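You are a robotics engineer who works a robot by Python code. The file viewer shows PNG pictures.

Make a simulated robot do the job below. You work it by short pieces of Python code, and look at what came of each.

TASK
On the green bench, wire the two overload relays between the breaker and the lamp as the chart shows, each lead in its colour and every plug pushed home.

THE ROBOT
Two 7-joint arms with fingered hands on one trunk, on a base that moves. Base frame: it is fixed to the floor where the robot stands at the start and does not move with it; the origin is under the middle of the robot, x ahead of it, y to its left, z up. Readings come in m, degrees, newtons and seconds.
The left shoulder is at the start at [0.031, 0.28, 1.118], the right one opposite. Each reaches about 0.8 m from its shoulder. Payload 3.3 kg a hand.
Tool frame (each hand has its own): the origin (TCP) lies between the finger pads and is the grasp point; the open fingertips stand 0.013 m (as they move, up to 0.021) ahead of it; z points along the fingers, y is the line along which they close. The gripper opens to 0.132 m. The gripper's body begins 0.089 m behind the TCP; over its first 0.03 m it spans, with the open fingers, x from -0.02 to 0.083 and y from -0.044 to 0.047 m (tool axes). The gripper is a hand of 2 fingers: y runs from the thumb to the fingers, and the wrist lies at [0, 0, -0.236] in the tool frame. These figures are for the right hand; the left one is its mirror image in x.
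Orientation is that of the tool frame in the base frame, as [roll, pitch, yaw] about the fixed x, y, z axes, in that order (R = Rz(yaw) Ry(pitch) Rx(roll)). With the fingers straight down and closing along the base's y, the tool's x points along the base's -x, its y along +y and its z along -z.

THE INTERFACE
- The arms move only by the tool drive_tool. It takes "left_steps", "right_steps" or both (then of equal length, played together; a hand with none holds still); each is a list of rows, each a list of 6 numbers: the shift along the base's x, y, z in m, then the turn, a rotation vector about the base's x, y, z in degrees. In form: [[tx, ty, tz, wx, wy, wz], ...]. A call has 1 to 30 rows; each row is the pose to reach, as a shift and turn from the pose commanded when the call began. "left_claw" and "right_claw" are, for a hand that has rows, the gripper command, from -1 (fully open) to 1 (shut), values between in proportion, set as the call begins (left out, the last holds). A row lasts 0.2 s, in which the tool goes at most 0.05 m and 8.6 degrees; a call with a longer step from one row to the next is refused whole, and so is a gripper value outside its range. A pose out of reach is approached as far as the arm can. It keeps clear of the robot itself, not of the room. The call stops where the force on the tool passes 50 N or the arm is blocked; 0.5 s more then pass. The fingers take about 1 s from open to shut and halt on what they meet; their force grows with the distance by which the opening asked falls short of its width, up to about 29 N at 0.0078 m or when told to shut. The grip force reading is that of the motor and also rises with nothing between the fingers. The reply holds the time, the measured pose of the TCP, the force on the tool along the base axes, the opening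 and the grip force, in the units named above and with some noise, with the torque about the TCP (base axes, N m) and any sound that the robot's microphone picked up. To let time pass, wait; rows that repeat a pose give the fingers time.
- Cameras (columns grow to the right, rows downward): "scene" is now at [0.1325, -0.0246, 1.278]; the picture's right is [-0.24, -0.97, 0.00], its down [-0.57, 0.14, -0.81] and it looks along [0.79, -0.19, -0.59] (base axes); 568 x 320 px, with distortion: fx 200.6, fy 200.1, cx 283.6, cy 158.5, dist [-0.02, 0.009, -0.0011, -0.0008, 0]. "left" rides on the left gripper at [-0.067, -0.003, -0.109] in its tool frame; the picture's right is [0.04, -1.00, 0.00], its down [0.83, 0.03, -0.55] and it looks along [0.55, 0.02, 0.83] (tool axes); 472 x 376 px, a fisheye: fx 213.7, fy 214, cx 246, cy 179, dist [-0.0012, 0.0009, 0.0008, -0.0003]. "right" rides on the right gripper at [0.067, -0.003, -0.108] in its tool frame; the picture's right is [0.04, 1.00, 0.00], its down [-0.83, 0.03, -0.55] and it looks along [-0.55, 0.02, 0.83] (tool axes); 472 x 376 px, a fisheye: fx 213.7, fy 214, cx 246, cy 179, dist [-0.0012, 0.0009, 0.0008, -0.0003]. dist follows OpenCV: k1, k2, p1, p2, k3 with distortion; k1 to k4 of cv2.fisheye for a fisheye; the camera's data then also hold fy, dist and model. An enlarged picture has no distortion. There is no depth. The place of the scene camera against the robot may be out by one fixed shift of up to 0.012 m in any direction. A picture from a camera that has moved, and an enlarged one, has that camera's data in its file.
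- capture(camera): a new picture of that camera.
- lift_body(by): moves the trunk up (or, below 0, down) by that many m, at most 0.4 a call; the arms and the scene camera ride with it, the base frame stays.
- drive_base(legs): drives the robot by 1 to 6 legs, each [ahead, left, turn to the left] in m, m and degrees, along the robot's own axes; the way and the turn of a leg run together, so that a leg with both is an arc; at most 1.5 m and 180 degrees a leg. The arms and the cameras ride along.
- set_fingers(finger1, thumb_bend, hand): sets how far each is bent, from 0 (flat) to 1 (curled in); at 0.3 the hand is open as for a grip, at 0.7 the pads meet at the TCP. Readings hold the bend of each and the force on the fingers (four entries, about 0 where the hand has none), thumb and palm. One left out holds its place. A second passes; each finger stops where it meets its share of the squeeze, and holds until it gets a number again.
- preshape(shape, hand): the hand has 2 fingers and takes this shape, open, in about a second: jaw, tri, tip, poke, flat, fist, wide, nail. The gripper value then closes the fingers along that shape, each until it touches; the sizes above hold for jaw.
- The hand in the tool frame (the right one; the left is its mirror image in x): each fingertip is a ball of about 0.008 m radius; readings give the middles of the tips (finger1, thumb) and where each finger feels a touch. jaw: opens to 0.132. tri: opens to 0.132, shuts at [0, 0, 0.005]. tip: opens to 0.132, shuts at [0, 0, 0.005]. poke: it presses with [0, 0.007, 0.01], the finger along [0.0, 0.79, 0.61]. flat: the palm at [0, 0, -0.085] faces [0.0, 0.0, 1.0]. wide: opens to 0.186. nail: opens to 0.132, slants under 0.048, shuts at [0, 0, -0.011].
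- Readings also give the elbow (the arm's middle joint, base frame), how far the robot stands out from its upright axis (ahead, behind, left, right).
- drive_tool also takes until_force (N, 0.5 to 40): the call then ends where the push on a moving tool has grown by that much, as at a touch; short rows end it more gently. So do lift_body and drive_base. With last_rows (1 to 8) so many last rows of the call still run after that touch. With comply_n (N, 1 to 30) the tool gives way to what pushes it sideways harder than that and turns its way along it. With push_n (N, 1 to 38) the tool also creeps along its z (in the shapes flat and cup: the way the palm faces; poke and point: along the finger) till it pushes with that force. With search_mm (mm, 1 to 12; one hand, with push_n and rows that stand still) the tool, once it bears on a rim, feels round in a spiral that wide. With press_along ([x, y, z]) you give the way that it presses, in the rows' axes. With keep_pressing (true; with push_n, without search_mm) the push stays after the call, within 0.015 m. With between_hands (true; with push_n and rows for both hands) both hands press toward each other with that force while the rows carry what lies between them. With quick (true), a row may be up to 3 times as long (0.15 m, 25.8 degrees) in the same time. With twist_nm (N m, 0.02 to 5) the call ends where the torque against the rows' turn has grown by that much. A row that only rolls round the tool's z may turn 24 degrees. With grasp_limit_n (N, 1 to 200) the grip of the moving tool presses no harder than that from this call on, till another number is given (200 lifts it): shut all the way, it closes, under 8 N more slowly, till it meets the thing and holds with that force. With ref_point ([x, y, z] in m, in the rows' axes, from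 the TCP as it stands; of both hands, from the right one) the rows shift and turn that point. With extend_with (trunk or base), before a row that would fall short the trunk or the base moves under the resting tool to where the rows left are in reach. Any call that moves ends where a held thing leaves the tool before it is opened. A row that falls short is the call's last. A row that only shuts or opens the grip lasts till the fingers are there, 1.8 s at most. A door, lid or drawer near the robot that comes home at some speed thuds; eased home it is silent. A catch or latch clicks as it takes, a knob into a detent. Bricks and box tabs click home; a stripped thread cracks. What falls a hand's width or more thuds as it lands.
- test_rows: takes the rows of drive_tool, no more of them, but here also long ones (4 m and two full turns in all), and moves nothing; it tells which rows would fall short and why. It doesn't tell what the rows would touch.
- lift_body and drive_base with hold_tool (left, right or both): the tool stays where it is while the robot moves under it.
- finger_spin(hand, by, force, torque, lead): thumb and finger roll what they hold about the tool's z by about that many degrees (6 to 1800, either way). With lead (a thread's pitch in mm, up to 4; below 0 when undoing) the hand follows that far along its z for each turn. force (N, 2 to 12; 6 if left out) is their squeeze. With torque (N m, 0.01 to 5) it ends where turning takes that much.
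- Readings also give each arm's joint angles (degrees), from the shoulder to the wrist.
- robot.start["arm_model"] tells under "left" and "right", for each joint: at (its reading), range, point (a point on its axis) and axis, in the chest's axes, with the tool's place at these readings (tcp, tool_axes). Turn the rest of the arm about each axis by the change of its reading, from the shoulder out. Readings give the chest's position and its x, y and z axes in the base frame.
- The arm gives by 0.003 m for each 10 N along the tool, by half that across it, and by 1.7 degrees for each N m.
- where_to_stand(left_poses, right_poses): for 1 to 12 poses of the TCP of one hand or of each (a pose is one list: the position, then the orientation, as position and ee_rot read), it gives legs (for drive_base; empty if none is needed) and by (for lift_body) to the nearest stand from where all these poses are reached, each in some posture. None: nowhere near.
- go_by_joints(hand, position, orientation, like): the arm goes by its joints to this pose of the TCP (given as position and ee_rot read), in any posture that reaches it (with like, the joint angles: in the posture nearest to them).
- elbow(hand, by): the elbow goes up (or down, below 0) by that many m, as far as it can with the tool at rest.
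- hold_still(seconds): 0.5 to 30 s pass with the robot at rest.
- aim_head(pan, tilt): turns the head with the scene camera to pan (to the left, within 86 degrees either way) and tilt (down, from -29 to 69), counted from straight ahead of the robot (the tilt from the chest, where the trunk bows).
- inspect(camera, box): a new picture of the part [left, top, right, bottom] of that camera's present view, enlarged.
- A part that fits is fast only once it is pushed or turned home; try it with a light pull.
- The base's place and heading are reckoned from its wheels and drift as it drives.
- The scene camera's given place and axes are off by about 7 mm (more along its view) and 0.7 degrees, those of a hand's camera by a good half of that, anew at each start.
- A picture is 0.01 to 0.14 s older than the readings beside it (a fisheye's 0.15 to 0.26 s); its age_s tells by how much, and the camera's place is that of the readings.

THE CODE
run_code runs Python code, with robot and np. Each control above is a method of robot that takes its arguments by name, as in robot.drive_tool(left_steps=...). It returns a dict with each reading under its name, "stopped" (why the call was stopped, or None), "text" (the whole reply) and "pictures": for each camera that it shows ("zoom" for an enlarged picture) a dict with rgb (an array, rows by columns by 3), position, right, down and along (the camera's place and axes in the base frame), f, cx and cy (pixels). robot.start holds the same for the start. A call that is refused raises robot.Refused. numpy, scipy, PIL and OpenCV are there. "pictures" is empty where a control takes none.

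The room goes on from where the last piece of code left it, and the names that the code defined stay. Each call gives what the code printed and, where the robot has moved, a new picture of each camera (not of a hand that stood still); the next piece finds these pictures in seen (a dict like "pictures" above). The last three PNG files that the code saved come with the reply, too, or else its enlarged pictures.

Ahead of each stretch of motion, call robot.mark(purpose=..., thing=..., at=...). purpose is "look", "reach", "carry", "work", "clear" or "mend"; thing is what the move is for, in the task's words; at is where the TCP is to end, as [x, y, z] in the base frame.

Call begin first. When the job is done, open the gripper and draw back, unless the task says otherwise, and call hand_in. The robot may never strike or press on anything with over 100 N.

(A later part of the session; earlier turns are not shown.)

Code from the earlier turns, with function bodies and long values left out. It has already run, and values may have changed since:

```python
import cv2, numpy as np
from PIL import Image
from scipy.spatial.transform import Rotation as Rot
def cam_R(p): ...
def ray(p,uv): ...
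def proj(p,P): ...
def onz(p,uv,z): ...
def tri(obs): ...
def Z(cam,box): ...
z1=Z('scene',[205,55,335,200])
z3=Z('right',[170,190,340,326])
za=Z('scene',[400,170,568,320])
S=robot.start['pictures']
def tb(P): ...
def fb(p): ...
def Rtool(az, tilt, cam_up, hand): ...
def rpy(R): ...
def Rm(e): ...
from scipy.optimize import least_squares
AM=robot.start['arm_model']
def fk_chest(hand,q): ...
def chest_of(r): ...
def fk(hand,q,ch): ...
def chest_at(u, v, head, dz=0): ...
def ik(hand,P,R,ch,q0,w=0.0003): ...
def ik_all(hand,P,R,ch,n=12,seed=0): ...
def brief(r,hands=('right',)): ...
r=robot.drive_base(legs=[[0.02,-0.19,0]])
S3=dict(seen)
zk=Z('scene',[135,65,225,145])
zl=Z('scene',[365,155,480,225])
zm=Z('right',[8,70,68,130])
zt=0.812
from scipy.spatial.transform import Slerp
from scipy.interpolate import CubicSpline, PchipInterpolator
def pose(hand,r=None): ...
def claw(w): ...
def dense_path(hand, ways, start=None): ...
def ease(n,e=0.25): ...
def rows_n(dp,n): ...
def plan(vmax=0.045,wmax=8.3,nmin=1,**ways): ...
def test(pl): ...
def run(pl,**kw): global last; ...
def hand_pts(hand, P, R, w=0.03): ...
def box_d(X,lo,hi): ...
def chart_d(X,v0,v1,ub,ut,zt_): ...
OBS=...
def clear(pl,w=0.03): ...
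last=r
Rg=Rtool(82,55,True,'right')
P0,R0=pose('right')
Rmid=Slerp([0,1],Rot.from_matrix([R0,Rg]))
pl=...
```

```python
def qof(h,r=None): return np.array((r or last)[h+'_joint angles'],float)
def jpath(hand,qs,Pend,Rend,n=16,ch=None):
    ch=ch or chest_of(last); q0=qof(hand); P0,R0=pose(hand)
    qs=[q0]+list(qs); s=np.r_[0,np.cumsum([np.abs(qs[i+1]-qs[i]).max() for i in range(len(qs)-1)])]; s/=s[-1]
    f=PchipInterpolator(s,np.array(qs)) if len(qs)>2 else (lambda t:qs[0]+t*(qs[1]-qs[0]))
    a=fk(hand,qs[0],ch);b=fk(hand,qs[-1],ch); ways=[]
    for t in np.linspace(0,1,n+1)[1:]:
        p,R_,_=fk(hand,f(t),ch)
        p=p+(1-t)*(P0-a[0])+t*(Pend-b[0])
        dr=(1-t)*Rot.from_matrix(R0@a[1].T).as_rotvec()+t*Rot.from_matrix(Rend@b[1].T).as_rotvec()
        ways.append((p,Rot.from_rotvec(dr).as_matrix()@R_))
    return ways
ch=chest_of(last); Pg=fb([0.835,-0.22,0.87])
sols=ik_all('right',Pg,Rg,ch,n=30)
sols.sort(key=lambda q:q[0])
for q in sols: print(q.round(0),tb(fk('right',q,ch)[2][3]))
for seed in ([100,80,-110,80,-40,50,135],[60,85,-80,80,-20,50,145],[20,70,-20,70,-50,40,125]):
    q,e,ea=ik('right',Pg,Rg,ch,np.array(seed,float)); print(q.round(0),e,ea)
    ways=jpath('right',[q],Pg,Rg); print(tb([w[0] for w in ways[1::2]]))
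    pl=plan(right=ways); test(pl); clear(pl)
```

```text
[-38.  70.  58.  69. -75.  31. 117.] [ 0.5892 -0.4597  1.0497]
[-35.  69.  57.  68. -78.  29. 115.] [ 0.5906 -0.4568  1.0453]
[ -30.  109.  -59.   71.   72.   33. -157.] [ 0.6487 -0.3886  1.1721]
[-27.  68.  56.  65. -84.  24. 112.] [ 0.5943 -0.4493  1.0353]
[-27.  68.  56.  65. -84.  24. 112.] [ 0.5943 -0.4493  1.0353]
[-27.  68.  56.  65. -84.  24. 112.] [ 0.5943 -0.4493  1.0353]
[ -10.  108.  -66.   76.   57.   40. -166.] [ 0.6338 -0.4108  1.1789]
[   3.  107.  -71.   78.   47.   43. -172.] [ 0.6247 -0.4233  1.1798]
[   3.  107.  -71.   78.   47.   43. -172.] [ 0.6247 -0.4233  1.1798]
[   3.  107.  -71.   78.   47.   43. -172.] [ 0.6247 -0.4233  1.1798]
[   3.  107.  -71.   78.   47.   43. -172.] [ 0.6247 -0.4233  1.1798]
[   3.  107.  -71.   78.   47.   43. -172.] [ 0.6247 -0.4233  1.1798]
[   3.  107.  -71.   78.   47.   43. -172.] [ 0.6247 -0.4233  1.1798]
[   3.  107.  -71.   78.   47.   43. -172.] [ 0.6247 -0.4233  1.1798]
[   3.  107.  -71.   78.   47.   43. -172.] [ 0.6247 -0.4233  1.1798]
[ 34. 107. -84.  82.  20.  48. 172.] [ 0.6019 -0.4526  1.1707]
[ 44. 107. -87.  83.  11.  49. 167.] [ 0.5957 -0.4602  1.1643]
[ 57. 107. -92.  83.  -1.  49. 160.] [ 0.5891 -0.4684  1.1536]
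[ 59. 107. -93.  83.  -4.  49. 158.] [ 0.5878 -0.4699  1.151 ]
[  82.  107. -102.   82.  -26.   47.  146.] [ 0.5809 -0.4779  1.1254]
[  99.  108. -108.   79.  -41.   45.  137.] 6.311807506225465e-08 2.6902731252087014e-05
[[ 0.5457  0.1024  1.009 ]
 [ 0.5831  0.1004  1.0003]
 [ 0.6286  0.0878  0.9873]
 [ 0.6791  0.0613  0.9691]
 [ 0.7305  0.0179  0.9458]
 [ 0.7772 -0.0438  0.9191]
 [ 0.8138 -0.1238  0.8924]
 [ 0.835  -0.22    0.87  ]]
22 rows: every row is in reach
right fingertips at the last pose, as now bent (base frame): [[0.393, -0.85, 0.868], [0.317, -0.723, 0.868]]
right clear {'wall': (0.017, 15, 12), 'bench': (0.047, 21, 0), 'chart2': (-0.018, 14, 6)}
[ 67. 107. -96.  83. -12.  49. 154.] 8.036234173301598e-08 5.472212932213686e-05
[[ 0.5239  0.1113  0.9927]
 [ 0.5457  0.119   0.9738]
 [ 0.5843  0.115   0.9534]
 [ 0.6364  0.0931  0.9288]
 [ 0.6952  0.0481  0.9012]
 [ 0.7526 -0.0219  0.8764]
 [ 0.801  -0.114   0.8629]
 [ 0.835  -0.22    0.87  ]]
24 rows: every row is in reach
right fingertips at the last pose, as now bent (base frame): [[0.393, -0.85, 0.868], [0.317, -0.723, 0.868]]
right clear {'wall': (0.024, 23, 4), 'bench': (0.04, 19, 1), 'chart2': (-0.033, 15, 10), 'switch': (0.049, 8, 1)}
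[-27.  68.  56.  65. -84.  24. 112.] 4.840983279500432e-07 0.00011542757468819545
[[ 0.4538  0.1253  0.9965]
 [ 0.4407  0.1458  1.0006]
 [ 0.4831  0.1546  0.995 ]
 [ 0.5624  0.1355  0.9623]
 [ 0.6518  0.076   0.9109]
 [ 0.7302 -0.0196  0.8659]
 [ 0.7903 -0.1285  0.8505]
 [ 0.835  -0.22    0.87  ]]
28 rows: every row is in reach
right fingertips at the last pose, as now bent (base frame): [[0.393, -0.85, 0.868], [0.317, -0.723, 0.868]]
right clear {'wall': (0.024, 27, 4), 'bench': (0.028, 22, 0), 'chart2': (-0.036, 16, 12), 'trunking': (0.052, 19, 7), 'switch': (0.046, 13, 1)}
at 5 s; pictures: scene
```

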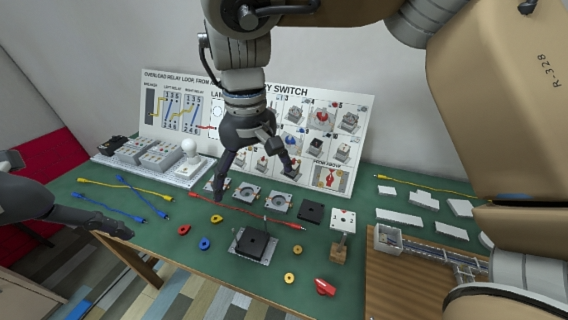

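```python
def _skew(a): return np.array([[0,-a[2],a[1]],[a[2],0,-a[0]],[-a[1],a[0],0]])
_M={h:dict(p=np.array(AM[h]['point']),K=[_skew(np.array(a)/np.linalg.norm(a)) for a in AM[h]['axis']],at=np.array(AM[h]['at']),tcp=np.array(AM[h]['tcp']),T=Rot.from_matrix(np.array(AM[h]['tool_axes']).T).as_matrix(),lim=np.array(AM[h]['range']).T) for h in AM}
def fkN(hand,Q,ch):
    m=_M[hand];Q=np.radians(np.atleast_2d(Q)-m['at']);N=len(Q)
    R=np.tile(ch[1],(N,1,1));t=np.tile(ch[0],(N,1));pts=[]
    for i in range(7):
        p=m['p'][i];K=m['K'][i];pts.append(R@p+t)
        Ri=np.eye(3)+np.sin(Q[:,i])[:,None,None]*K+(1-np.cos(Q[:,i]))[:,None,None]*(K@K)
        t=t+np.einsum('nij,nj->ni',R,p-Ri@p);R=R@Ri
    return R@m['tcp']+t,R@m['T'],np.stack(pts,1)
def spheres(hand,Q,ch,w=0.03):
    P,R,pts=fkN(hand,Q,ch); c,rad=hand_pts(hand,np.zeros(3),np.eye(3),w)
    X=P[:,None,:]+np.einsum('nij,kj->nki',R,c)
    arm=np.stack([pts[:,3],(pts[:,3]+pts[:,4])/2,pts[:,4]],1)
    return P,R,np.concatenate([X,arm],1),np.r_[rad,0.07,0.055,0.055]
def optpath(hand,Pend,Rend,qend,ch=None,K=9,marg=0.04,w=0.03,q0=None,extra=None,wl=12):
    ch=ch or chest_of(last); q0=qof(hand) if q0 is None else q0; lo,hi=_M[hand]['lim']
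    Q0=np.array([q0+(qend-q0)*t for t in np.linspace(0,1,K+1)[1:]])
    def f(x):
        Q=np.r_[[q0],x.reshape(K,7)]
        P,R,X,rad=spheres(hand,Q,ch,w)
        res=[(P[-1]-Pend)*300,Rot.from_matrix(R[-1]@Rend.T).as_rotvec()*60,np.diff(Q,axis=0).ravel()*0.02,np.diff(Q,2,axis=0).ravel()*0.04,np.diff(P,axis=0).ravel()*wl,np.diff(P,2,axis=0).ravel()*wl]
        res.append((np.maximum(0,Q[1:]-(hi-14))+np.maximum(0,lo+14-Q[1:])).ravel()*0.1)
        Xi=X[1:-1].reshape(-1,3);ri=np.tile(rad,K-1)
        for n,g in list(OBS.items())+list((extra or {}).items()): res.append(np.maximum(0,marg-(g(Xi)-ri))*60)
        return np.concatenate(res)
    s=least_squares(f,np.clip(Q0,lo+.5,hi-.5).ravel(),bounds=(np.tile(lo,K),np.tile(hi,K)),x_scale=20,max_nfev=40)
    return s.x.reshape(K,7),s.cost
Q,c=optpath('right',Pg,Rg,np.array([90,107,-105,80,-33,46,141.]),marg=0.045); print(c);print(Q.round(0))
ways=jpath('right',Q,Pg,Rg); print(tb([w[0] for w in ways[1::2]]))
pl=plan(right=ways); test(pl); clear(pl)
```

```text
2.475879741731468
[[ 133.   34. -111.   99.  -73.   46.   82.]
 [ 130.   52. -114.  100.  -68.   51.   87.]
 [ 127.   68. -116.  100.  -67.   54.   92.]
 [ 125.   82. -116.   97.  -68.   55.   97.]
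 [ 124.   94. -116.   94.  -69.   56.  102.]
 [ 123.  103. -115.   89.  -70.   54.  107.]
 [ 124.  108. -115.   84.  -69.   50.  113.]
 [ 125.  110. -116.   79.  -66.   44.  118.]
 [ 126.  109. -118.   74.  -63.   38.  124.]]
[[ 0.537   0.0779  1.0047]
 [ 0.5595  0.0523  0.9958]
 [ 0.584   0.0215  0.9857]
 [ 0.6103 -0.0128  0.975 ]
 [ 0.6399 -0.0516  0.9629]
 [ 0.6756 -0.0971  0.9477]
 [ 0.742  -0.1631  0.9151]
 [ 0.835  -0.22    0.87  ]]
23 rows: every row is in reach
right fingertips at the last pose, as now bent (base frame): [[0.393, -0.85, 0.868], [0.317, -0.723, 0.868]]
right clear {'wall': (0.024, 22, 4), 'bench': (0.047, 22, 0), 'chart2': (0.033, 16, 0), 'trunking': (0.044, 16, 1)}
at 5 s; pictures: scene
```

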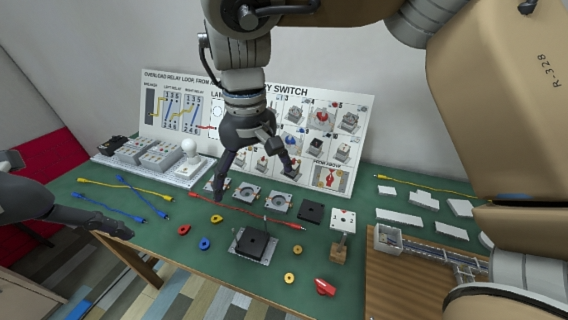

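```python
robot.mark(purpose='reach',thing='plug of the far yellow lead',at=list(fb([0.843,-0.198,0.82])))
r=run(pl,right_claw=claw(0.028))
A1=dict(r['pictures'])
print(proj(A1['right'],fb([[0.843,-0.166,0.817],[0.843,-0.207,0.817]])))
```

```text
t=10.5 stopped=None base=[0.0216, -0.1888, -0.2]
 right: uvz=[ 0.8346 -0.2226  0.8712] rpy=[-179.5, -55.0, 30.5] F(uvz)=[ 0.3 -1.3  0.4] T=[ 0.   -0.04  0.  ] w=0.0278 gf=0.1 ff=[0.0, 0.0, 0.0, 0.1, 0.0, 0.0] tips=[[0.0003, 0.0217, 0.0051], [-0.0001, -0.0222, 0.0051]]
   q=[121.7, 109.7, -113.6, 75.8, -62.5, 38.3, 125.3] elbow=[ 0.582  -0.4756  1.0724] 
  ["right joints allow a turn about the tool's z of: [60.0, -360.0]"]
Traceback (most recent call last):
  File "code14", line 5, in <module>
    print(proj(A1['right'],fb([[0.843,-0.166,0.817],[0.843,-0.207,0.817]])))
               ~~^^^^^^^^^
KeyError: 'right'
at 10 s; pictures: scene, right
```

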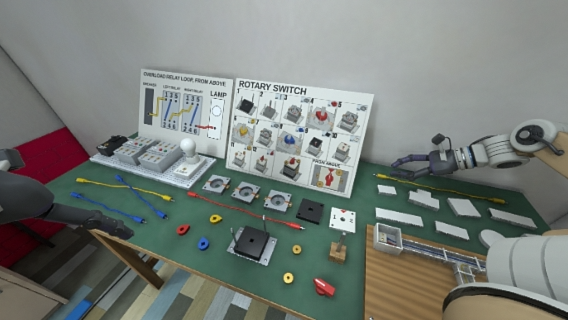

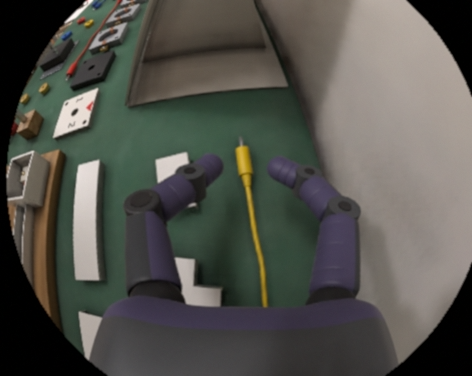

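```python
A1=dict(seen)
a1=Z('right',[195,115,305,205])
a2=Z('right',[110,110,380,320])
a3=Z('scene',[368,130,470,200])
print(A1['right']['position'],a1['f'])
```

```text
[ 0.307  -0.8142  0.9877] 868.6
at 10 s; pictures: 040_zoom.png, 041_zoom.png, 042_zoom.png
```

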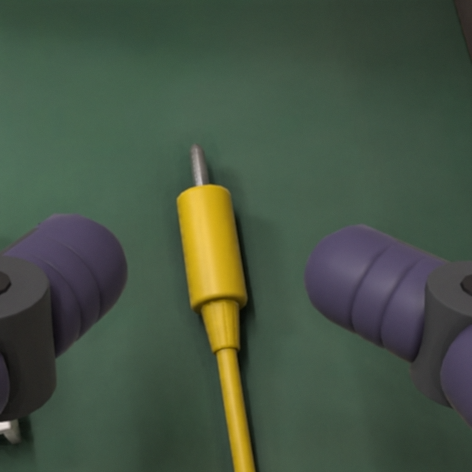

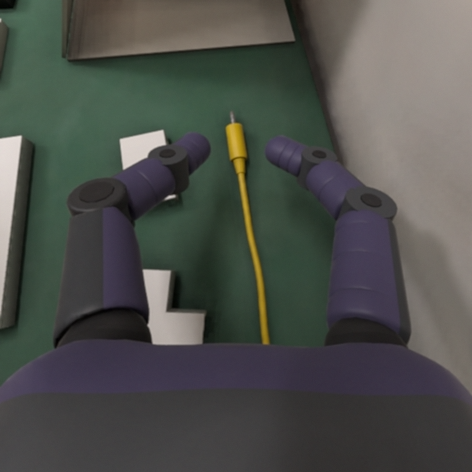

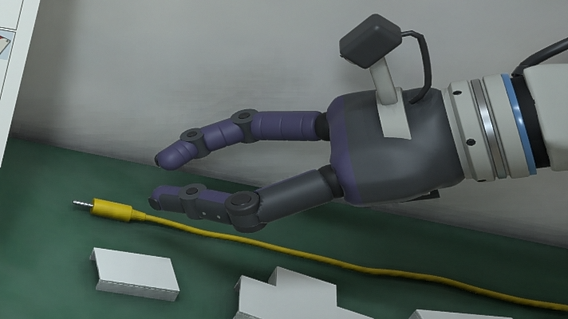

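```python
from PIL import ImageDraw
def totool(hand,X,r=None):
    P,R=pose(hand,r); return (np.array(X)-P)@R
def on_tool_x(p,uv,x,hand,r=None):
    P,R=pose(hand,r); o=(p['position']-P)@R; v=np.atleast_2d(ray(p,uv))@R
    return o+v*((x-o[0])/v[:,0])[:,None]
print('joints',on_tool_x(a2,[(167,153),(98,191),(318,154),(371,199)],0.01,'right'))
P,R=pose('right'); tips=P+np.array(last['right_fingertips'])@R.T
def show(p,circles=(),lines=(),name='ov.png',scale=2):
    im=Image.fromarray(np.array(p['rgb']).astype(np.uint8)); im=im.resize((im.width*scale,im.height*scale),Image.BICUBIC); d=ImageDraw.Draw(im)
    for X,rad in circles:
        v=np.array(X)-p['position'];D=np.linalg.norm(v);v=v/D;e1=np.cross(v,[0.3,0.5,0.8]);e1/=np.linalg.norm(e1);e2=np.cross(v,e1)
        a=np.linspace(0,2*np.pi,40)[:,None]; s_=rad/D
        pts=p['position']+v*np.sqrt(1-s_**2)+s_*(np.cos(a)*e1+np.sin(a)*e2)
        uv=(proj(p,pts)+0.5)*scale; d.line([tuple(x) for x in uv],fill=(0,255,255),width=1)
    for Ln in lines:
        uv=(proj(p,Ln)+0.5)*scale; d.line([tuple(x) for x in uv],fill=(255,0,255),width=1)
    im.save(name)
show(a1,[(t,0.008) for t in tips],name='o1.png'); show(a3,[(t,0.008) for t in tips],name='o2.png')
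for n,a,b in [('tip',(196,146),(73,202)),('front',(204,197),(95,206)),('back',(219,303),(131,213)),('relief',(227,350),(146,217))]:
    X,res=tri([(a1,a),(a3,b)]); print(n,tb(X),res,tb(onz(a1,a,0.817)))
# body width in px -> range
e=ray(a1,[(184,252),(240,244)]); print('angular dia',np.arccos(e[0]@e[1]),'range',np.linalg.norm(onz(a1,(212,248),0.817)-a1['position']))
```

```text
joints [[ 0.01   -0.0283 -0.0165]
 [ 0.01   -0.045  -0.0415]
 [ 0.01    0.0343 -0.013 ]
 [ 0.01    0.045  -0.0412]]
tip [ 0.8388 -0.1647  0.8185] [0.0004 0.0004] [ 0.8392 -0.1634  0.817 ]
front [ 0.8387 -0.1793  0.8197] [0.001 0.001] [ 0.8395 -0.1767  0.817 ]
back [ 0.8393 -0.2041  0.8194] [0.0006 0.0006] [ 0.8399 -0.2026  0.817 ]
relief [ 0.8398 -0.2144  0.8183] [0.0008 0.0008] [ 0.8403 -0.2133  0.817 ]
angular dia 0.06487910051783592 range 0.1902228644506238
at 10 s; pictures: o1.png, o2.png
```

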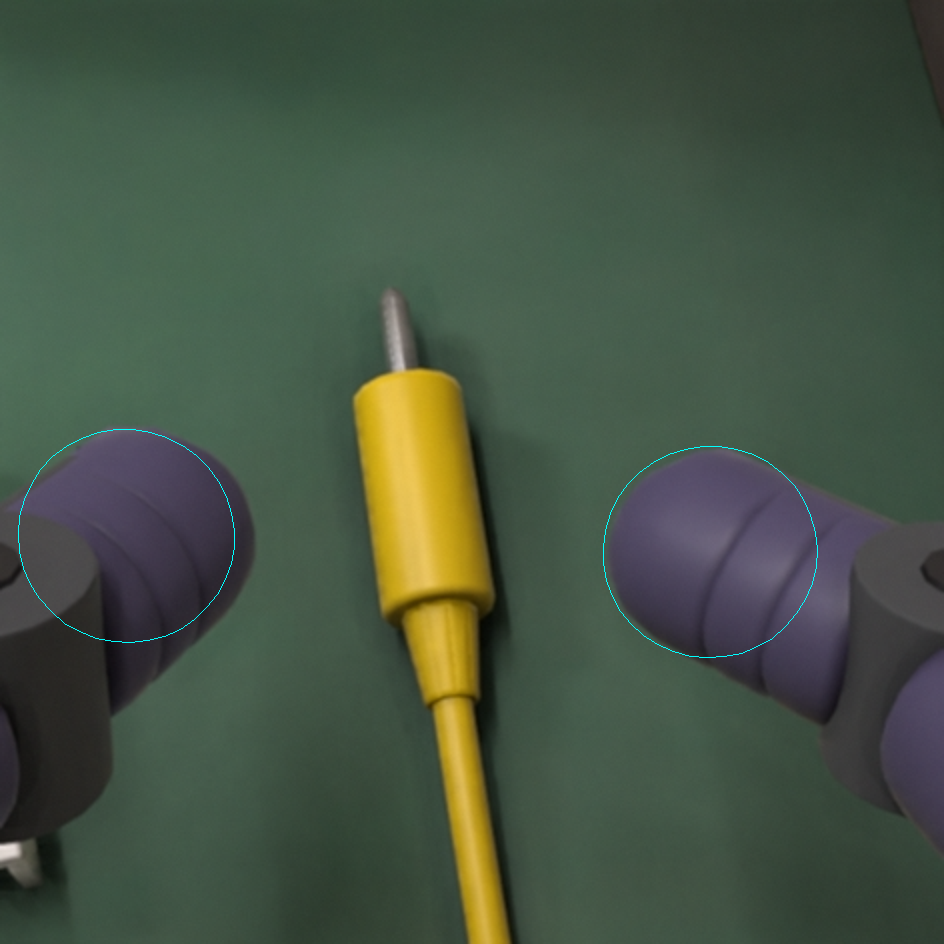

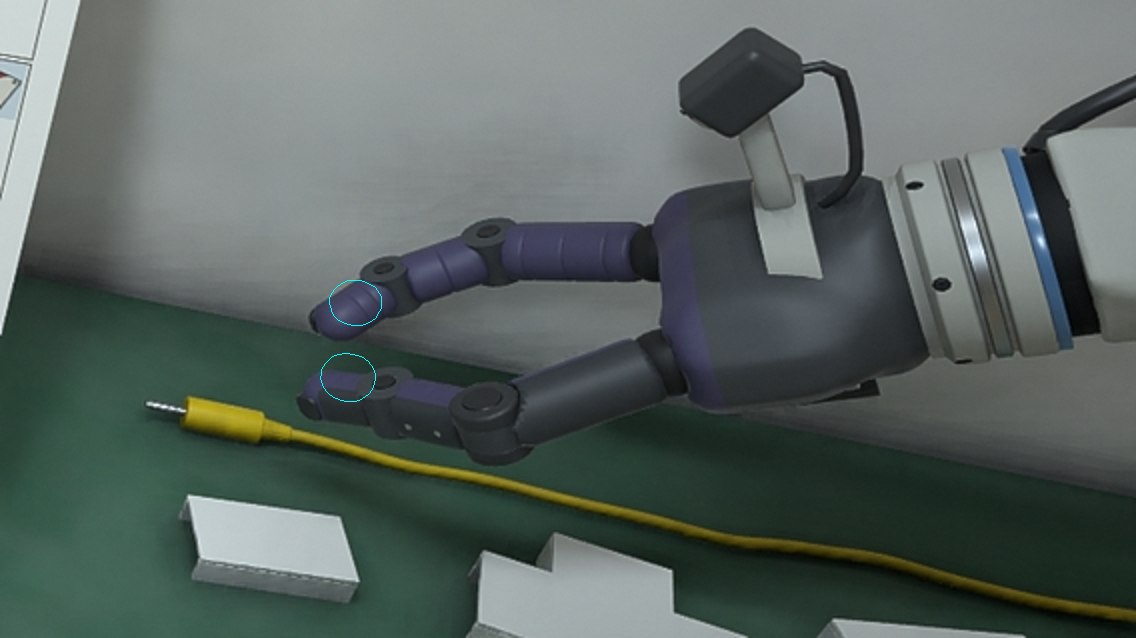

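```python
BALL=np.array([0,0,0.005])
Rg=Rtool(87,55,True,'right')
C=fb([0.8385,-0.1925,0.829])
pl=plan(vmax=0.02,right=[(C-Rg@BALL,Rg)]); clear(pl,0.022)
r=run(pl,right_claw=claw(0.022))
rows=[[0,0,-0.002*i,0,0,0] for i in range(1,8)]
last=robot.drive_tool(right_steps=rows,until_force=2.0); brief(last)
P,R=pose('right'); print('ball',tb(P+R@BALL))
a1=Z('right',[205,125,295,205]); a3=Z('scene',[368,155,418,195])
```

```text
right clear {'wall': (0.021, 2, 4), 'bench': (0.009, 2, 0)}
t=11.5 stopped=None base=[0.0216, -0.1888, -0.2]
 right: uvz=[ 0.8385 -0.1946  0.8319] rpy=[179.6, -54.9, 36.3] F(uvz)=[-0.   0.1  0.7] T=[0.01 0.03 0.  ] w=0.021 gf=0.1 ff=[0.0, 0.1, 0.0, 0.0, 0.5, 0.1] tips=[[0.0004, 0.0191, 0.0049], [-0.0002, -0.0192, 0.005]]
   q=[125.8, 103.1, -132.4, 71.6, -48.5, 44.9, 126.3] elbow=[ 0.6029 -0.4548  1.074 ] 
  ["right joints allow a turn about the tool's z of: [70.0, -330.0]"]
t=12.4 stopped=stopped in row 2 (right hand): the force on the tool changed by as much as was asked; the commanded pose now lies on the row's line, as far along as the tool got base=[0.0216, -0.1888, -0.2]
 right: uvz=[ 0.8389 -0.195   0.8317] rpy=[179.6, -55.0, 36.2] F(uvz)=[ 0.9 -0.3  1.7] T=[0.05 0.03 0.01] w=0.0226 gf=0.1 ff=[0.1, 0.0, 0.0, 0.0, 1.5, 0.1] tips=[[0.0004, 0.0191, 0.0049], [0.0007, -0.02, 0.0037]]
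   q=[125.7, 103.1, -132.4, 71.5, -48.3, 45.0, 126.4] elbow=[ 0.6029 -0.4548  1.074 ] 
  ["right joints allow a turn about the tool's z of: [70.0, -330.0]", "stopped in row 2 (right hand): the force on the tool changed by as much as was asked; the commanded pose now lies on the row's line, as far along as the tool got"]
ball [ 0.8391 -0.1909  0.8288]
at 12 s; pictures: scene, right, 045_zoom.png, 046_zoom.png
```

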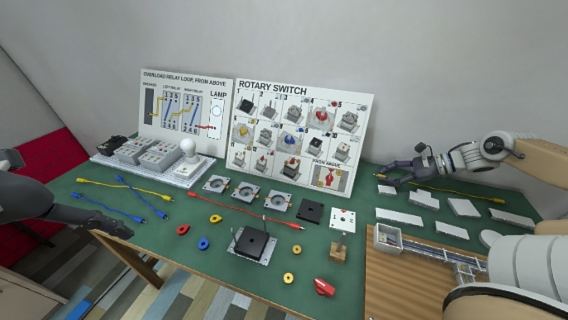

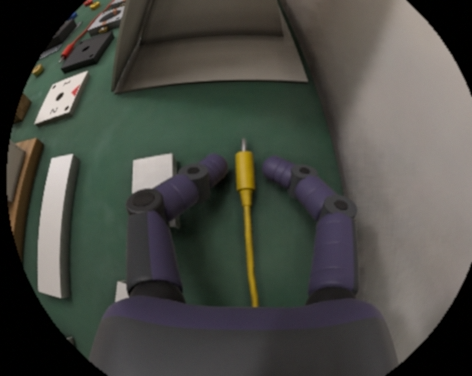

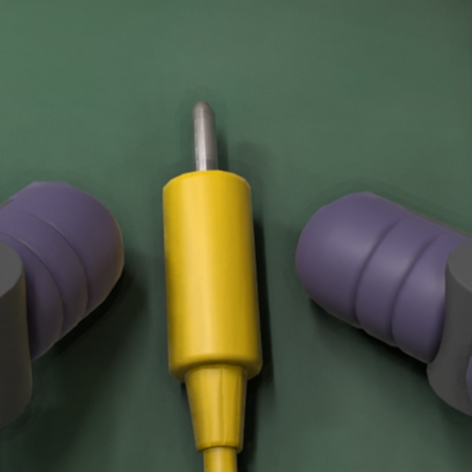

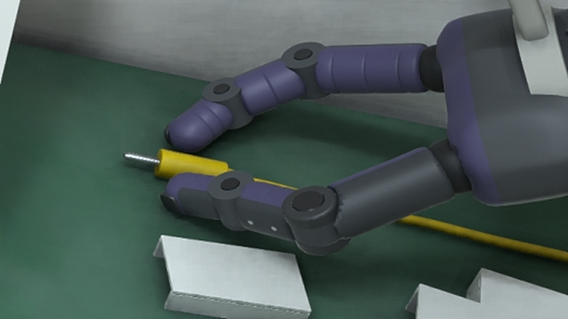

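```python
print([l for l in last['text'].split('\n') if l.startswith('right')])
def mask_col(p,col):
    hsv=cv2.cvtColor(np.array(p['rgb']).astype(np.uint8),cv2.COLOR_RGB2HSV).astype(int);h,s,v=hsv[...,0],hsv[...,1],hsv[...,2]
    if col=='yellow': return (h>15)&(h<36)&(s>140)&(v>55)
    if col=='blue': return (h>100)&(h<120)&(s>150)&(v>45)
    if col=='red': return ((h<8)|(h>172))&(s>140)&(v>50)
m=mask_col(a1,'yellow')
for y in (200,240,280,320,350):
    xs=np.where(m[y])[0]; e=ray(a1,[(xs[0]-.5,y),(xs[-1]+.5,y)]); ang=np.arccos(e[0]@e[1]); c=e.sum(0);c/=np.linalg.norm(c)
    print(y,xs[0],xs[-1],ang,tb(a1['position']+c*0.006/np.sin(ang/2)))
for n,a,b in [('tip',(202,102),(125,155)),('front',(206,184),(161,163))]:
    X,res=tri([(a1,a),(a3,b)]); print(n,tb(X),res)
for n,a,b in [('thumb',(62,245),(184,192)),('finger',(355,253),(183,133))]:
    X,res=tri([(a1,a),(a3,b)]); print(n,tb(X),res)
print(tb(P+np.array(last['right_fingertips'])@R.T))
print('cover',tb(onz(seen['right'],[(173,153),(180,226),(133,160)],0.826)))
```

```text
['right_position: [0.375, -0.7753, 0.8317]', 'right_ee_rot: [179.6, -55.0, 36.2]', 'right_ft_force: [0.3, -0.9, 1.7]', 'right_ft_torque: [0.06, -0.02, 0.01]', 'right_grip_width: 0.0226', 'right_finger_force: 0.1', 'right_shape: jaw', 'right_bend: [0.63, 0.63]', 'right_finger forces: [0.1, 0.0, 0.0, 0.0, 1.5, 0.1]', 'right_fingertips: [[0.0004, 0.0191, 0.0049], [0.0007, -0.02, 0.0037]]', 'right_touch: [-, [-0.0049, -0.0225, 0.0137]]', 'right_joint angles: [125.7, 103.1, -132.4, 71.5, -48.3, 45.0, 126.4]', 'right_elbow: [0.0247, -0.7548, 1.074]', "right joints allow a turn about the tool's z of: [70.0, -330.0]"]
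200 163 249 0.0801665735398299 [ 0.837  -0.177   0.8162]
240 164 251 0.0813388589082643 [ 0.8371 -0.1828  0.8157]
280 166 255 0.0833314051278352 [ 0.8373 -0.1892  0.8168]
320 168 257 0.08336211500634358 [ 0.8375 -0.1942  0.8148]
350 169 259 0.08423432379235006 [ 0.8376 -0.1984  0.8149]
tip [ 0.8365 -0.1644  0.8206] [0.0004 0.0004]
front [ 0.8364 -0.178   0.821 ] [0.001 0.001]
thumb [ 0.818  -0.1866  0.8227] [0.0001 0.0001]
finger [ 0.8561 -0.1877  0.8224] [0.0004 0.0004]
[[ 0.8582 -0.1918  0.8293]
 [ 0.8191 -0.1905  0.8301]]
cover [[ 0.7886 -0.1777  0.826 ]
 [ 0.7973 -0.2263  0.826 ]
 [ 0.7586 -0.1817  0.826 ]]
at 12 s; pictures: none, as the robot has not moved
```

```python
ZT=0.820
def step(hand,ds,**kw):
    global last
    rows=[list(fb(d[:3]))+list(fb(d[3:]) if len(d)>3 else [0,0,0]) for d in np.array(ds,float)]
    last=robot.drive_tool(**{hand+'_steps':rows},**kw); brief(last,(hand,)); print('   touch',last.get(hand+'_touch')); return last
r=step('right',[[0,-0.004,0.0008],[0,-0.006,0.0008]])
r=step('right',[[0,0,0]]*3,right_claw=1.0)
a1=Z('right',[205,125,295,205])
```

```text
t=13.2 stopped=None base=[0.0216, -0.1888, -0.2]
 right: uvz=[ 0.8384 -0.2024  0.8332] rpy=[179.5, -55.0, 36.3] F(uvz)=[ 0.2  0.4 -0.7] T=[ 0.02 -0.03 -0.02] w=0.0225 gf=0.2 ff=[0.0, 0.0, 0.0, 0.0, 0.0, 0.0] tips=[[0.0004, 0.0191, 0.0049], [-0.0002, -0.0199, 0.0055]]
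   q=[124.7, 103.1, -131.5, 70.4, -49.2, 45.9, 125.2] elbow=[ 0.6056 -0.4545  1.0753] 
  ["right joints allow a turn about the tool's z of: [70.0, -340.0]"]
   touch None
t=14.8 stopped=None base=[0.0216, -0.1888, -0.2]
 right: uvz=[ 0.8391 -0.2003  0.8341] rpy=[179.5, -55.0, 36.4] F(uvz)=[-0.7  0.4  4. ] T=[0.03 0.01 0.01] w=0.0069 gf=29.8 ff=[20.9, 0.0, 0.1, 0.0, 21.0, 0.1] tips=[[0.0004, 0.0078, 0.004], [0.0003, -0.0097, 0.0029]]
   q=[124.7, 103.0, -131.4, 70.3, -49.2, 46.0, 125.2] elbow=[ 0.605  -0.453   1.0767] 
  ["right joints allow a turn about the tool's z of: [70.0, -340.0]"]
   touch [[-0.0021, 0.0041, 0.005], [-0.002, -0.0054, 0.0052]]
at 15 s; pictures: scene, right, 050_zoom.png
```

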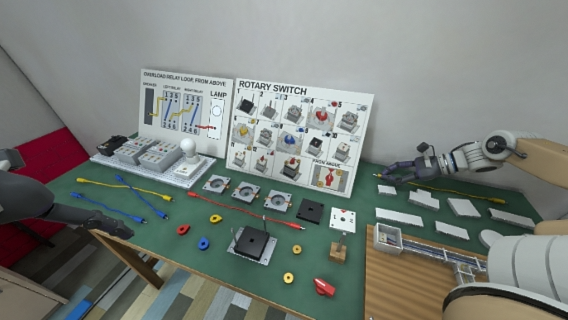

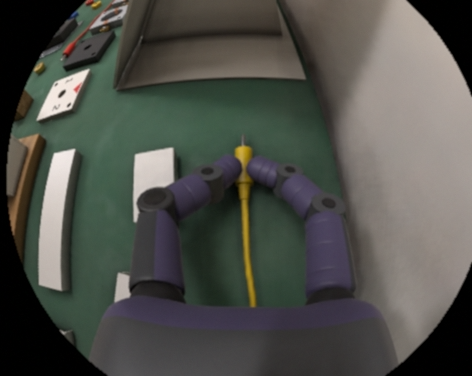

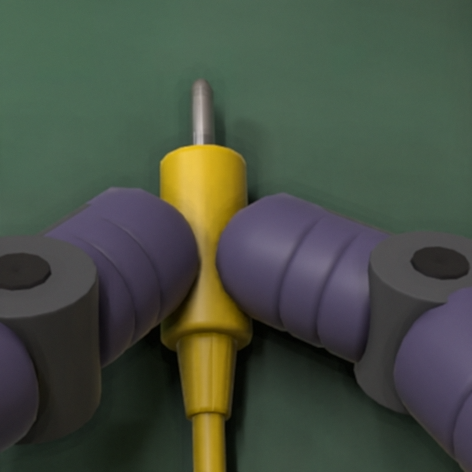

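```python
a0=a1
robot.mark(purpose='carry',thing='far yellow lead',at=list(fb([0.83,-0.2,0.86])))
r=step('right',[[0,0,0.003],[0,0,0.008],[0,0,0.015],[0,0,0.022]])
a1=Z('right',[205,125,295,205]); a3=Z('scene',[370,150,410,190])
```

```text
t=16.1 stopped=None base=[0.0216, -0.1888, -0.2]
 right: uvz=[ 0.8385 -0.2023  0.8561] rpy=[179.4, -55.0, 36.3] F(uvz)=[ 0.6  0.3 -0.2] T=[ 0.02 -0.    0.  ] w=0.0038 gf=13.2 ff=[0.0, 0.0, 0.0, 0.1, 0.1, 0.1] tips=[[0.0004, 0.0035, 0.0028], [-0.0003, -0.005, 0.0027]]
   q=[122.2, 103.6, -122.9, 71.3, -56.2, 44.3, 123.7] elbow=[ 0.6051 -0.4604  1.0783] 
  ["right joints allow a turn about the tool's z of: [60.0, -360.0]"]
   touch None
at 16 s; pictures: scene, right, 053_zoom.png, 054_zoom.png
```

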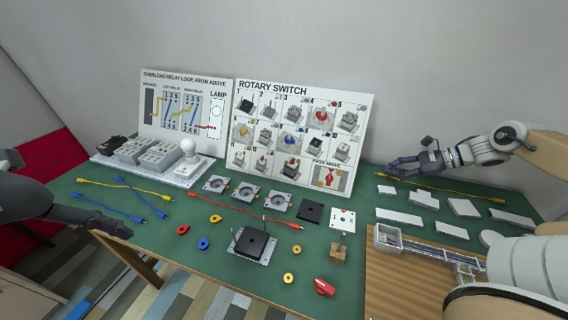

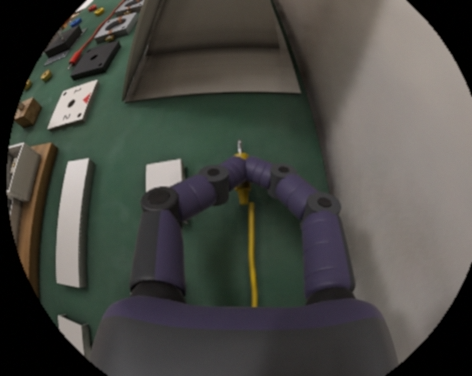

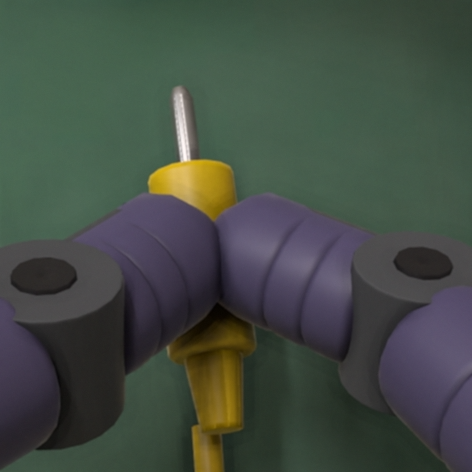

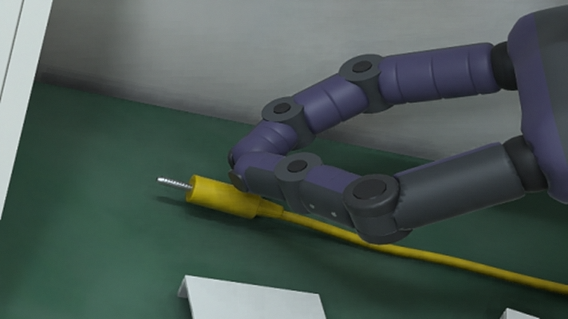

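```python
print(last['text'])
a1=Z('right',[190,100,310,220]); a3=Z('scene',[360,150,420,200])
```

```text
time: 16.1
left_position: [0.407, -0.05, 1.0057]
left_ee_rot: [179.9, 0.0, -179.9]
left_ft_force: [0.3, 0.4, 0.2]
left_ft_torque: [0.0, 0.0, -0.01]
left_grip_width: 0.1317
left_finger_force: 0.0
left_shape: jaw
left_bend: [0.3, 0.3]
left_finger forces: [0.0, 0.1, 0.0, 0.1, 0.0, 0.1]
left_fingertips: [[0.0006, 0.0738, 0.0054], [0.0011, -0.0744, 0.005]]
left_joint angles: [132.9, 11.5, -104.8, 90.8, -83.9, 38.8, -103.8]
left_elbow: [0.2797, 0.1251, 1.2983]
right_position: [0.3691, -0.7796, 0.8561]
right_ee_rot: [179.4, -55.0, 36.3]
right_ft_force: [0.6, -0.3, -0.2]
right_ft_torque: [0.01, -0.02, 0.0]
right_grip_width: 0.0038
right_finger_force: 13.2
right_shape: jaw
right_bend: [0.72, 0.69]
right_finger forces: [0.0, 0.0, 0.0, 0.1, 0.1, 0.1]
right_fingertips: [[0.0004, 0.0035, 0.0028], [-0.0003, -0.005, 0.0027]]
right_joint angles: [122.2, 103.6, -122.9, 71.3, -56.2, 44.3, 123.7]
right_elbow: [0.0217, -0.76, 1.0783]
right joints allow a turn about the tool's z of: [60.0, -360.0]
trunk travel left (down, up): [-0.398, 0.363]
robot x, y, heading: [0.0216, -0.1888, -0.2]
stands out: [0.478, 0.288, 0.37, 0.766]
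chest position: [0.0356, -0.1893, 1.1158]
chest axes: [[0.9985, 0.002, -0.0555], [-0.0018, 1.0, 0.0024], [0.0555, -0.0023, 0.9985]]
head pan, tilt: [-32.0, 37.9]
at 16 s; pictures: 056_zoom.png, 057_zoom.png
```

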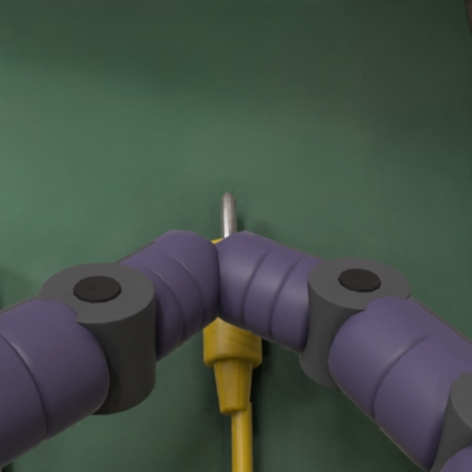

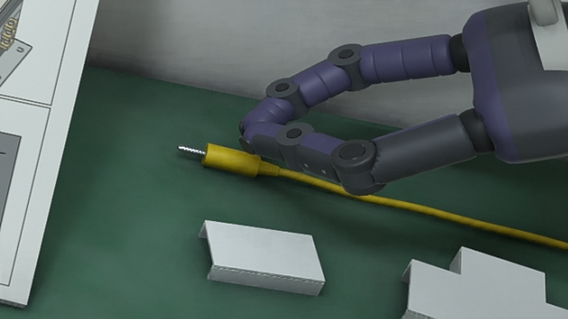

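```python
pp=tb(onz(a1,[(228,194),(233,358),(234,410)],0.8255)); print(pp)
print('before',tb(onz(a0,[(202,81),(205,338),(208,412)],0.8255)))
print('tips seen',on_tool_x(a1,[(220,270)],0.0,'right'))
```

```text
[[ 0.8422 -0.1678  0.8255]
 [ 0.8419 -0.2052  0.8255]
 [ 0.8417 -0.2158  0.8255]]
before [[ 0.8372 -0.1682  0.8255]
 [ 0.8366 -0.2057  0.8255]
 [ 0.8367 -0.2153  0.8255]]
tips seen [[ 0.     -0.0004  0.0044]]
at 16 s; pictures: none, as the robot has not moved
```

```python
robot.mark(purpose='mend',thing='plug of the far yellow lead',at=list(fb([0.842,-0.201,0.831])))
C=fb([0.8418,-0.197,0.834])
pl=plan(vmax=0.008,nmin=4,right=[(C-Rg@BALL,Rg)])
r=run(pl,right_claw=claw(0.02))
r=step('right',[[0,0,-0.0015*i] for i in range(1,7)],until_force=3.5)
a1=Z('right',[205,125,295,205])
```

```text
t=17.7 stopped=None base=[0.0216, -0.1888, -0.2]
 right: uvz=[ 0.8416 -0.2029  0.8364] rpy=[179.7, -55.1, 36.2] F(uvz)=[ 0.4 -0.8  0.2] T=[0.03 0.04 0.01] w=0.0204 gf=0.1 ff=[0.0, 0.0, 0.0, 0.0, 0.1, 0.1] tips=[[-0.0008, 0.017, 0.0046], [-0.0003, -0.0188, 0.0049]]
   q=[123.5, 102.3, -130.6, 69.5, -49.1, 46.8, 125.5] elbow=[ 0.6059 -0.4537  1.0829] 
  ["right joints allow a turn about the tool's z of: [60.0, -340.0]"]
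t=19.2 stopped=stopped in row 5 (right hand): the force on the tool changed by as much as was asked; the commanded pose now lies on the row's line, as far along as the tool got base=[0.0216, -0.1888, -0.2]
 right: uvz=[ 0.8407 -0.2019  0.8334] rpy=[-179.8, -54.9, 35.8] F(uvz)=[-0.5 -0.1  1.9] T=[0.   0.05 0.  ] w=0.0205 gf=0.0 ff=[0.1, 0.0, 0.0, 0.0, 2.0, 0.1] tips=[[-0.0005, 0.0182, 0.0053], [-0.0003, -0.0188, 0.0049]]
   q=[123.9, 102.0, -132.4, 69.4, -47.4, 47.3, 126.3] elbow=[ 0.6073 -0.4497  1.0781] 
  ["right joints allow a turn about the tool's z of: [60.0, -340.0]", "stopped in row 5 (right hand): the force on the tool changed by as much as was asked; the commanded pose now lies on the row's line, as far along as the tool got"]
   touch [None, [-0.0053, -0.0212, 0.0132]]
at 19 s; pictures: scene, right, 060_zoom.png
```

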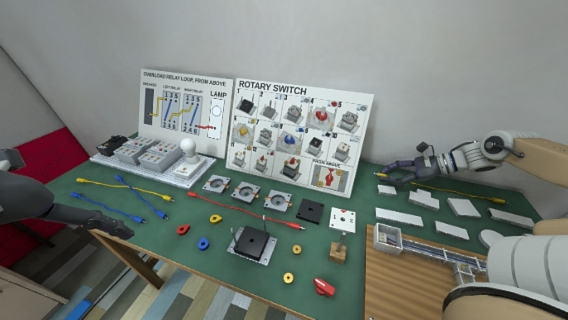

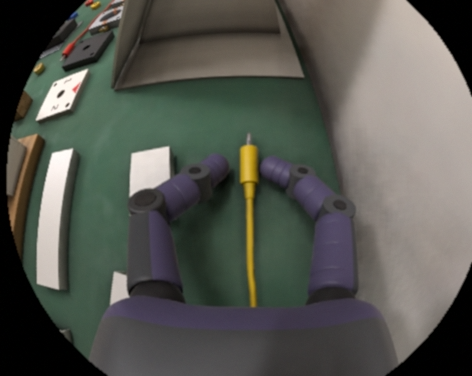

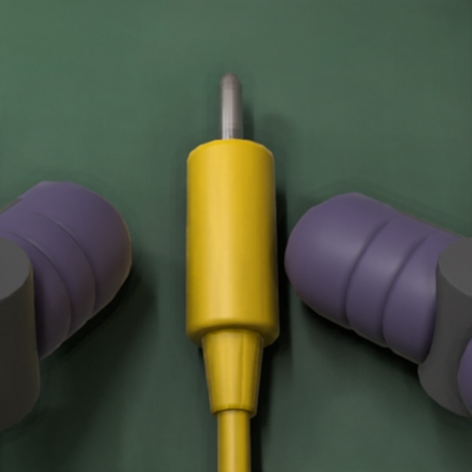

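```python
r=step('right',[[0.0015,0,-0.0005],[0.0028,0,-0.0018]])
r=step('right',[[0,0,0],[0,0,-0.0004],[0,0,-0.0008],[0,0,-0.001],[0,0,-0.001]],right_claw=1.0,grasp_limit_n=10)
a1=Z('right',[205,125,295,205]); a3=Z('scene',[370,155,405,190])
```

```text
t=19.7 stopped=None base=[0.0216, -0.1888, -0.2]
 right: uvz=[ 0.8432 -0.2002  0.8322] rpy=[-179.8, -54.9, 35.8] F(uvz)=[-1.3  0.4  3.2] T=[0.01 0.07 0.  ] w=0.0209 gf=0.1 ff=[0.1, 0.0, 0.0, 0.1, 3.4, 0.0] tips=[[-0.0005, 0.0182, 0.0053], [-0.0003, -0.0188, 0.0049]]
   q=[124.0, 101.4, -133.2, 68.7, -46.7, 47.9, 126.6] elbow=[ 0.6062 -0.4499  1.0777] 
  ["right joints allow a turn about the tool's z of: [60.0, -340.0]"]
   touch [None, [-0.0052, -0.0222, 0.0137]]
t=21.6 stopped=None base=[0.0216, -0.1888, -0.2]
 right: uvz=[ 0.8444 -0.1998  0.8318] rpy=[180.0, -55.2, 36.0] F(uvz)=[-1.   1.8  5.1] T=[ 0.04  0.05 -0.01] w=0.0083 gf=9.9 ff=[8.5, 0.0, 0.0, 0.0, 12.4, 0.1] tips=[[-0.0004, 0.01, 0.004], [0.0002, -0.0127, 0.0033]]
   q=[122.4, 100.9, -134.1, 68.6, -43.2, 49.1, 128.3] elbow=[ 0.6104 -0.4495  1.0829] 
  ["right joints allow a turn about the tool's z of: [60.0, -340.0]"]
   touch [[-0.0008, 0.0049, 0.0048], [-0.0016, -0.008, 0.0072]]
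at 22 s; pictures: scene, right, 064_zoom.png, 065_zoom.png
```

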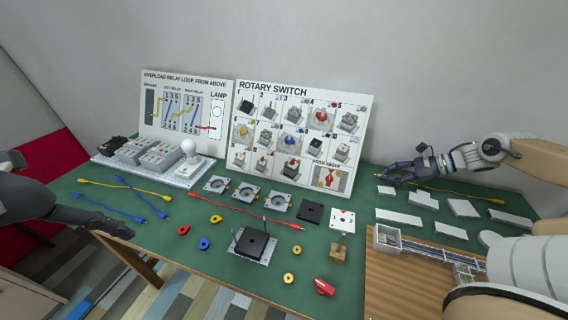

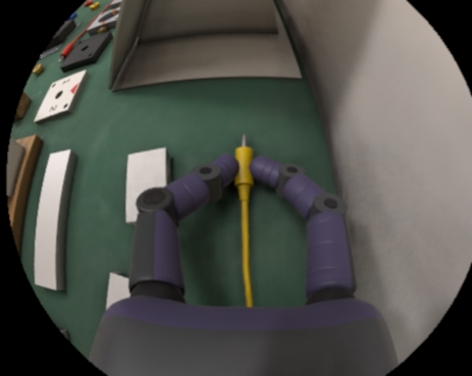

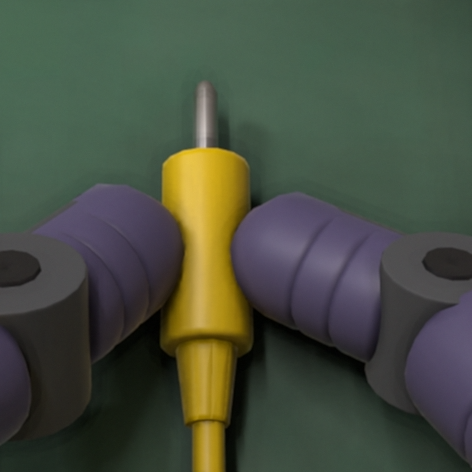

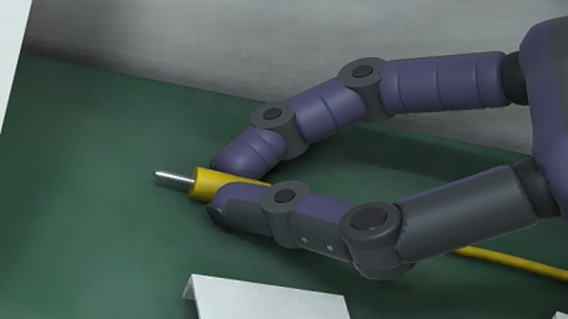

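```python
robot.mark(purpose='carry',thing='far yellow lead',at=list(fb([0.843,-0.2,0.845])))
r=step('right',[[0,0,0.003],[0,0,0.008],[0,0,0.013]])
a1=Z('right',[205,125,295,205])
last=robot.hold_still(seconds=1.0); brief(last); print(last.get('right_touch'))
a2=Z('right',[205,125,295,205]); a3=Z('scene',[370,150,405,185])
```

```text
t=22.7 stopped=None base=[0.0216, -0.1888, -0.2]
 right: uvz=[ 0.8428 -0.2005  0.8441] rpy=[-180.0, -54.9, 35.9] F(uvz)=[-0.5  0.8  0.9] T=[0.   0.   0.01] w=0.0072 gf=4.7 ff=[3.7, 0.0, 0.0, 0.0, 3.7, 0.0] tips=[[0.0004, 0.0108, 0.0057], [-0.0005, -0.0132, 0.0058]]
   q=[120.8, 101.9, -128.0, 70.3, -48.4, 46.8, 126.9] elbow=[ 0.604  -0.4541  1.0863] 
  ["right joints allow a turn about the tool's z of: [70.0, -360.0]"]
   touch [[-0.0019, 0.0049, 0.006], [-0.002, -0.0065, 0.0064]]
t=23.7 stopped=None base=[0.0216, -0.1888, -0.2]
 right: uvz=[ 0.8426 -0.2005  0.8441] rpy=[180.0, -54.9, 36.0] F(uvz)=[-0.   0.1 -0.9] T=[0.01 0.01 0.  ] w=0.0073 gf=5.0 ff=[3.8, 0.1, 0.0, 0.0, 3.7, 0.1] tips=[[0.0004, 0.0108, 0.0057], [-0.0005, -0.0132, 0.0058]]
   q=[120.8, 101.9, -128.0, 70.3, -48.4, 46.9, 126.9] elbow=[ 0.604  -0.4541  1.0863] 
  []
[[-0.0024, 0.0054, 0.0056], [-0.0024, -0.006, 0.0063]]
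at 24 s; pictures: scene, right, 068_zoom.png, 070_zoom.png, 071_zoom.png
```

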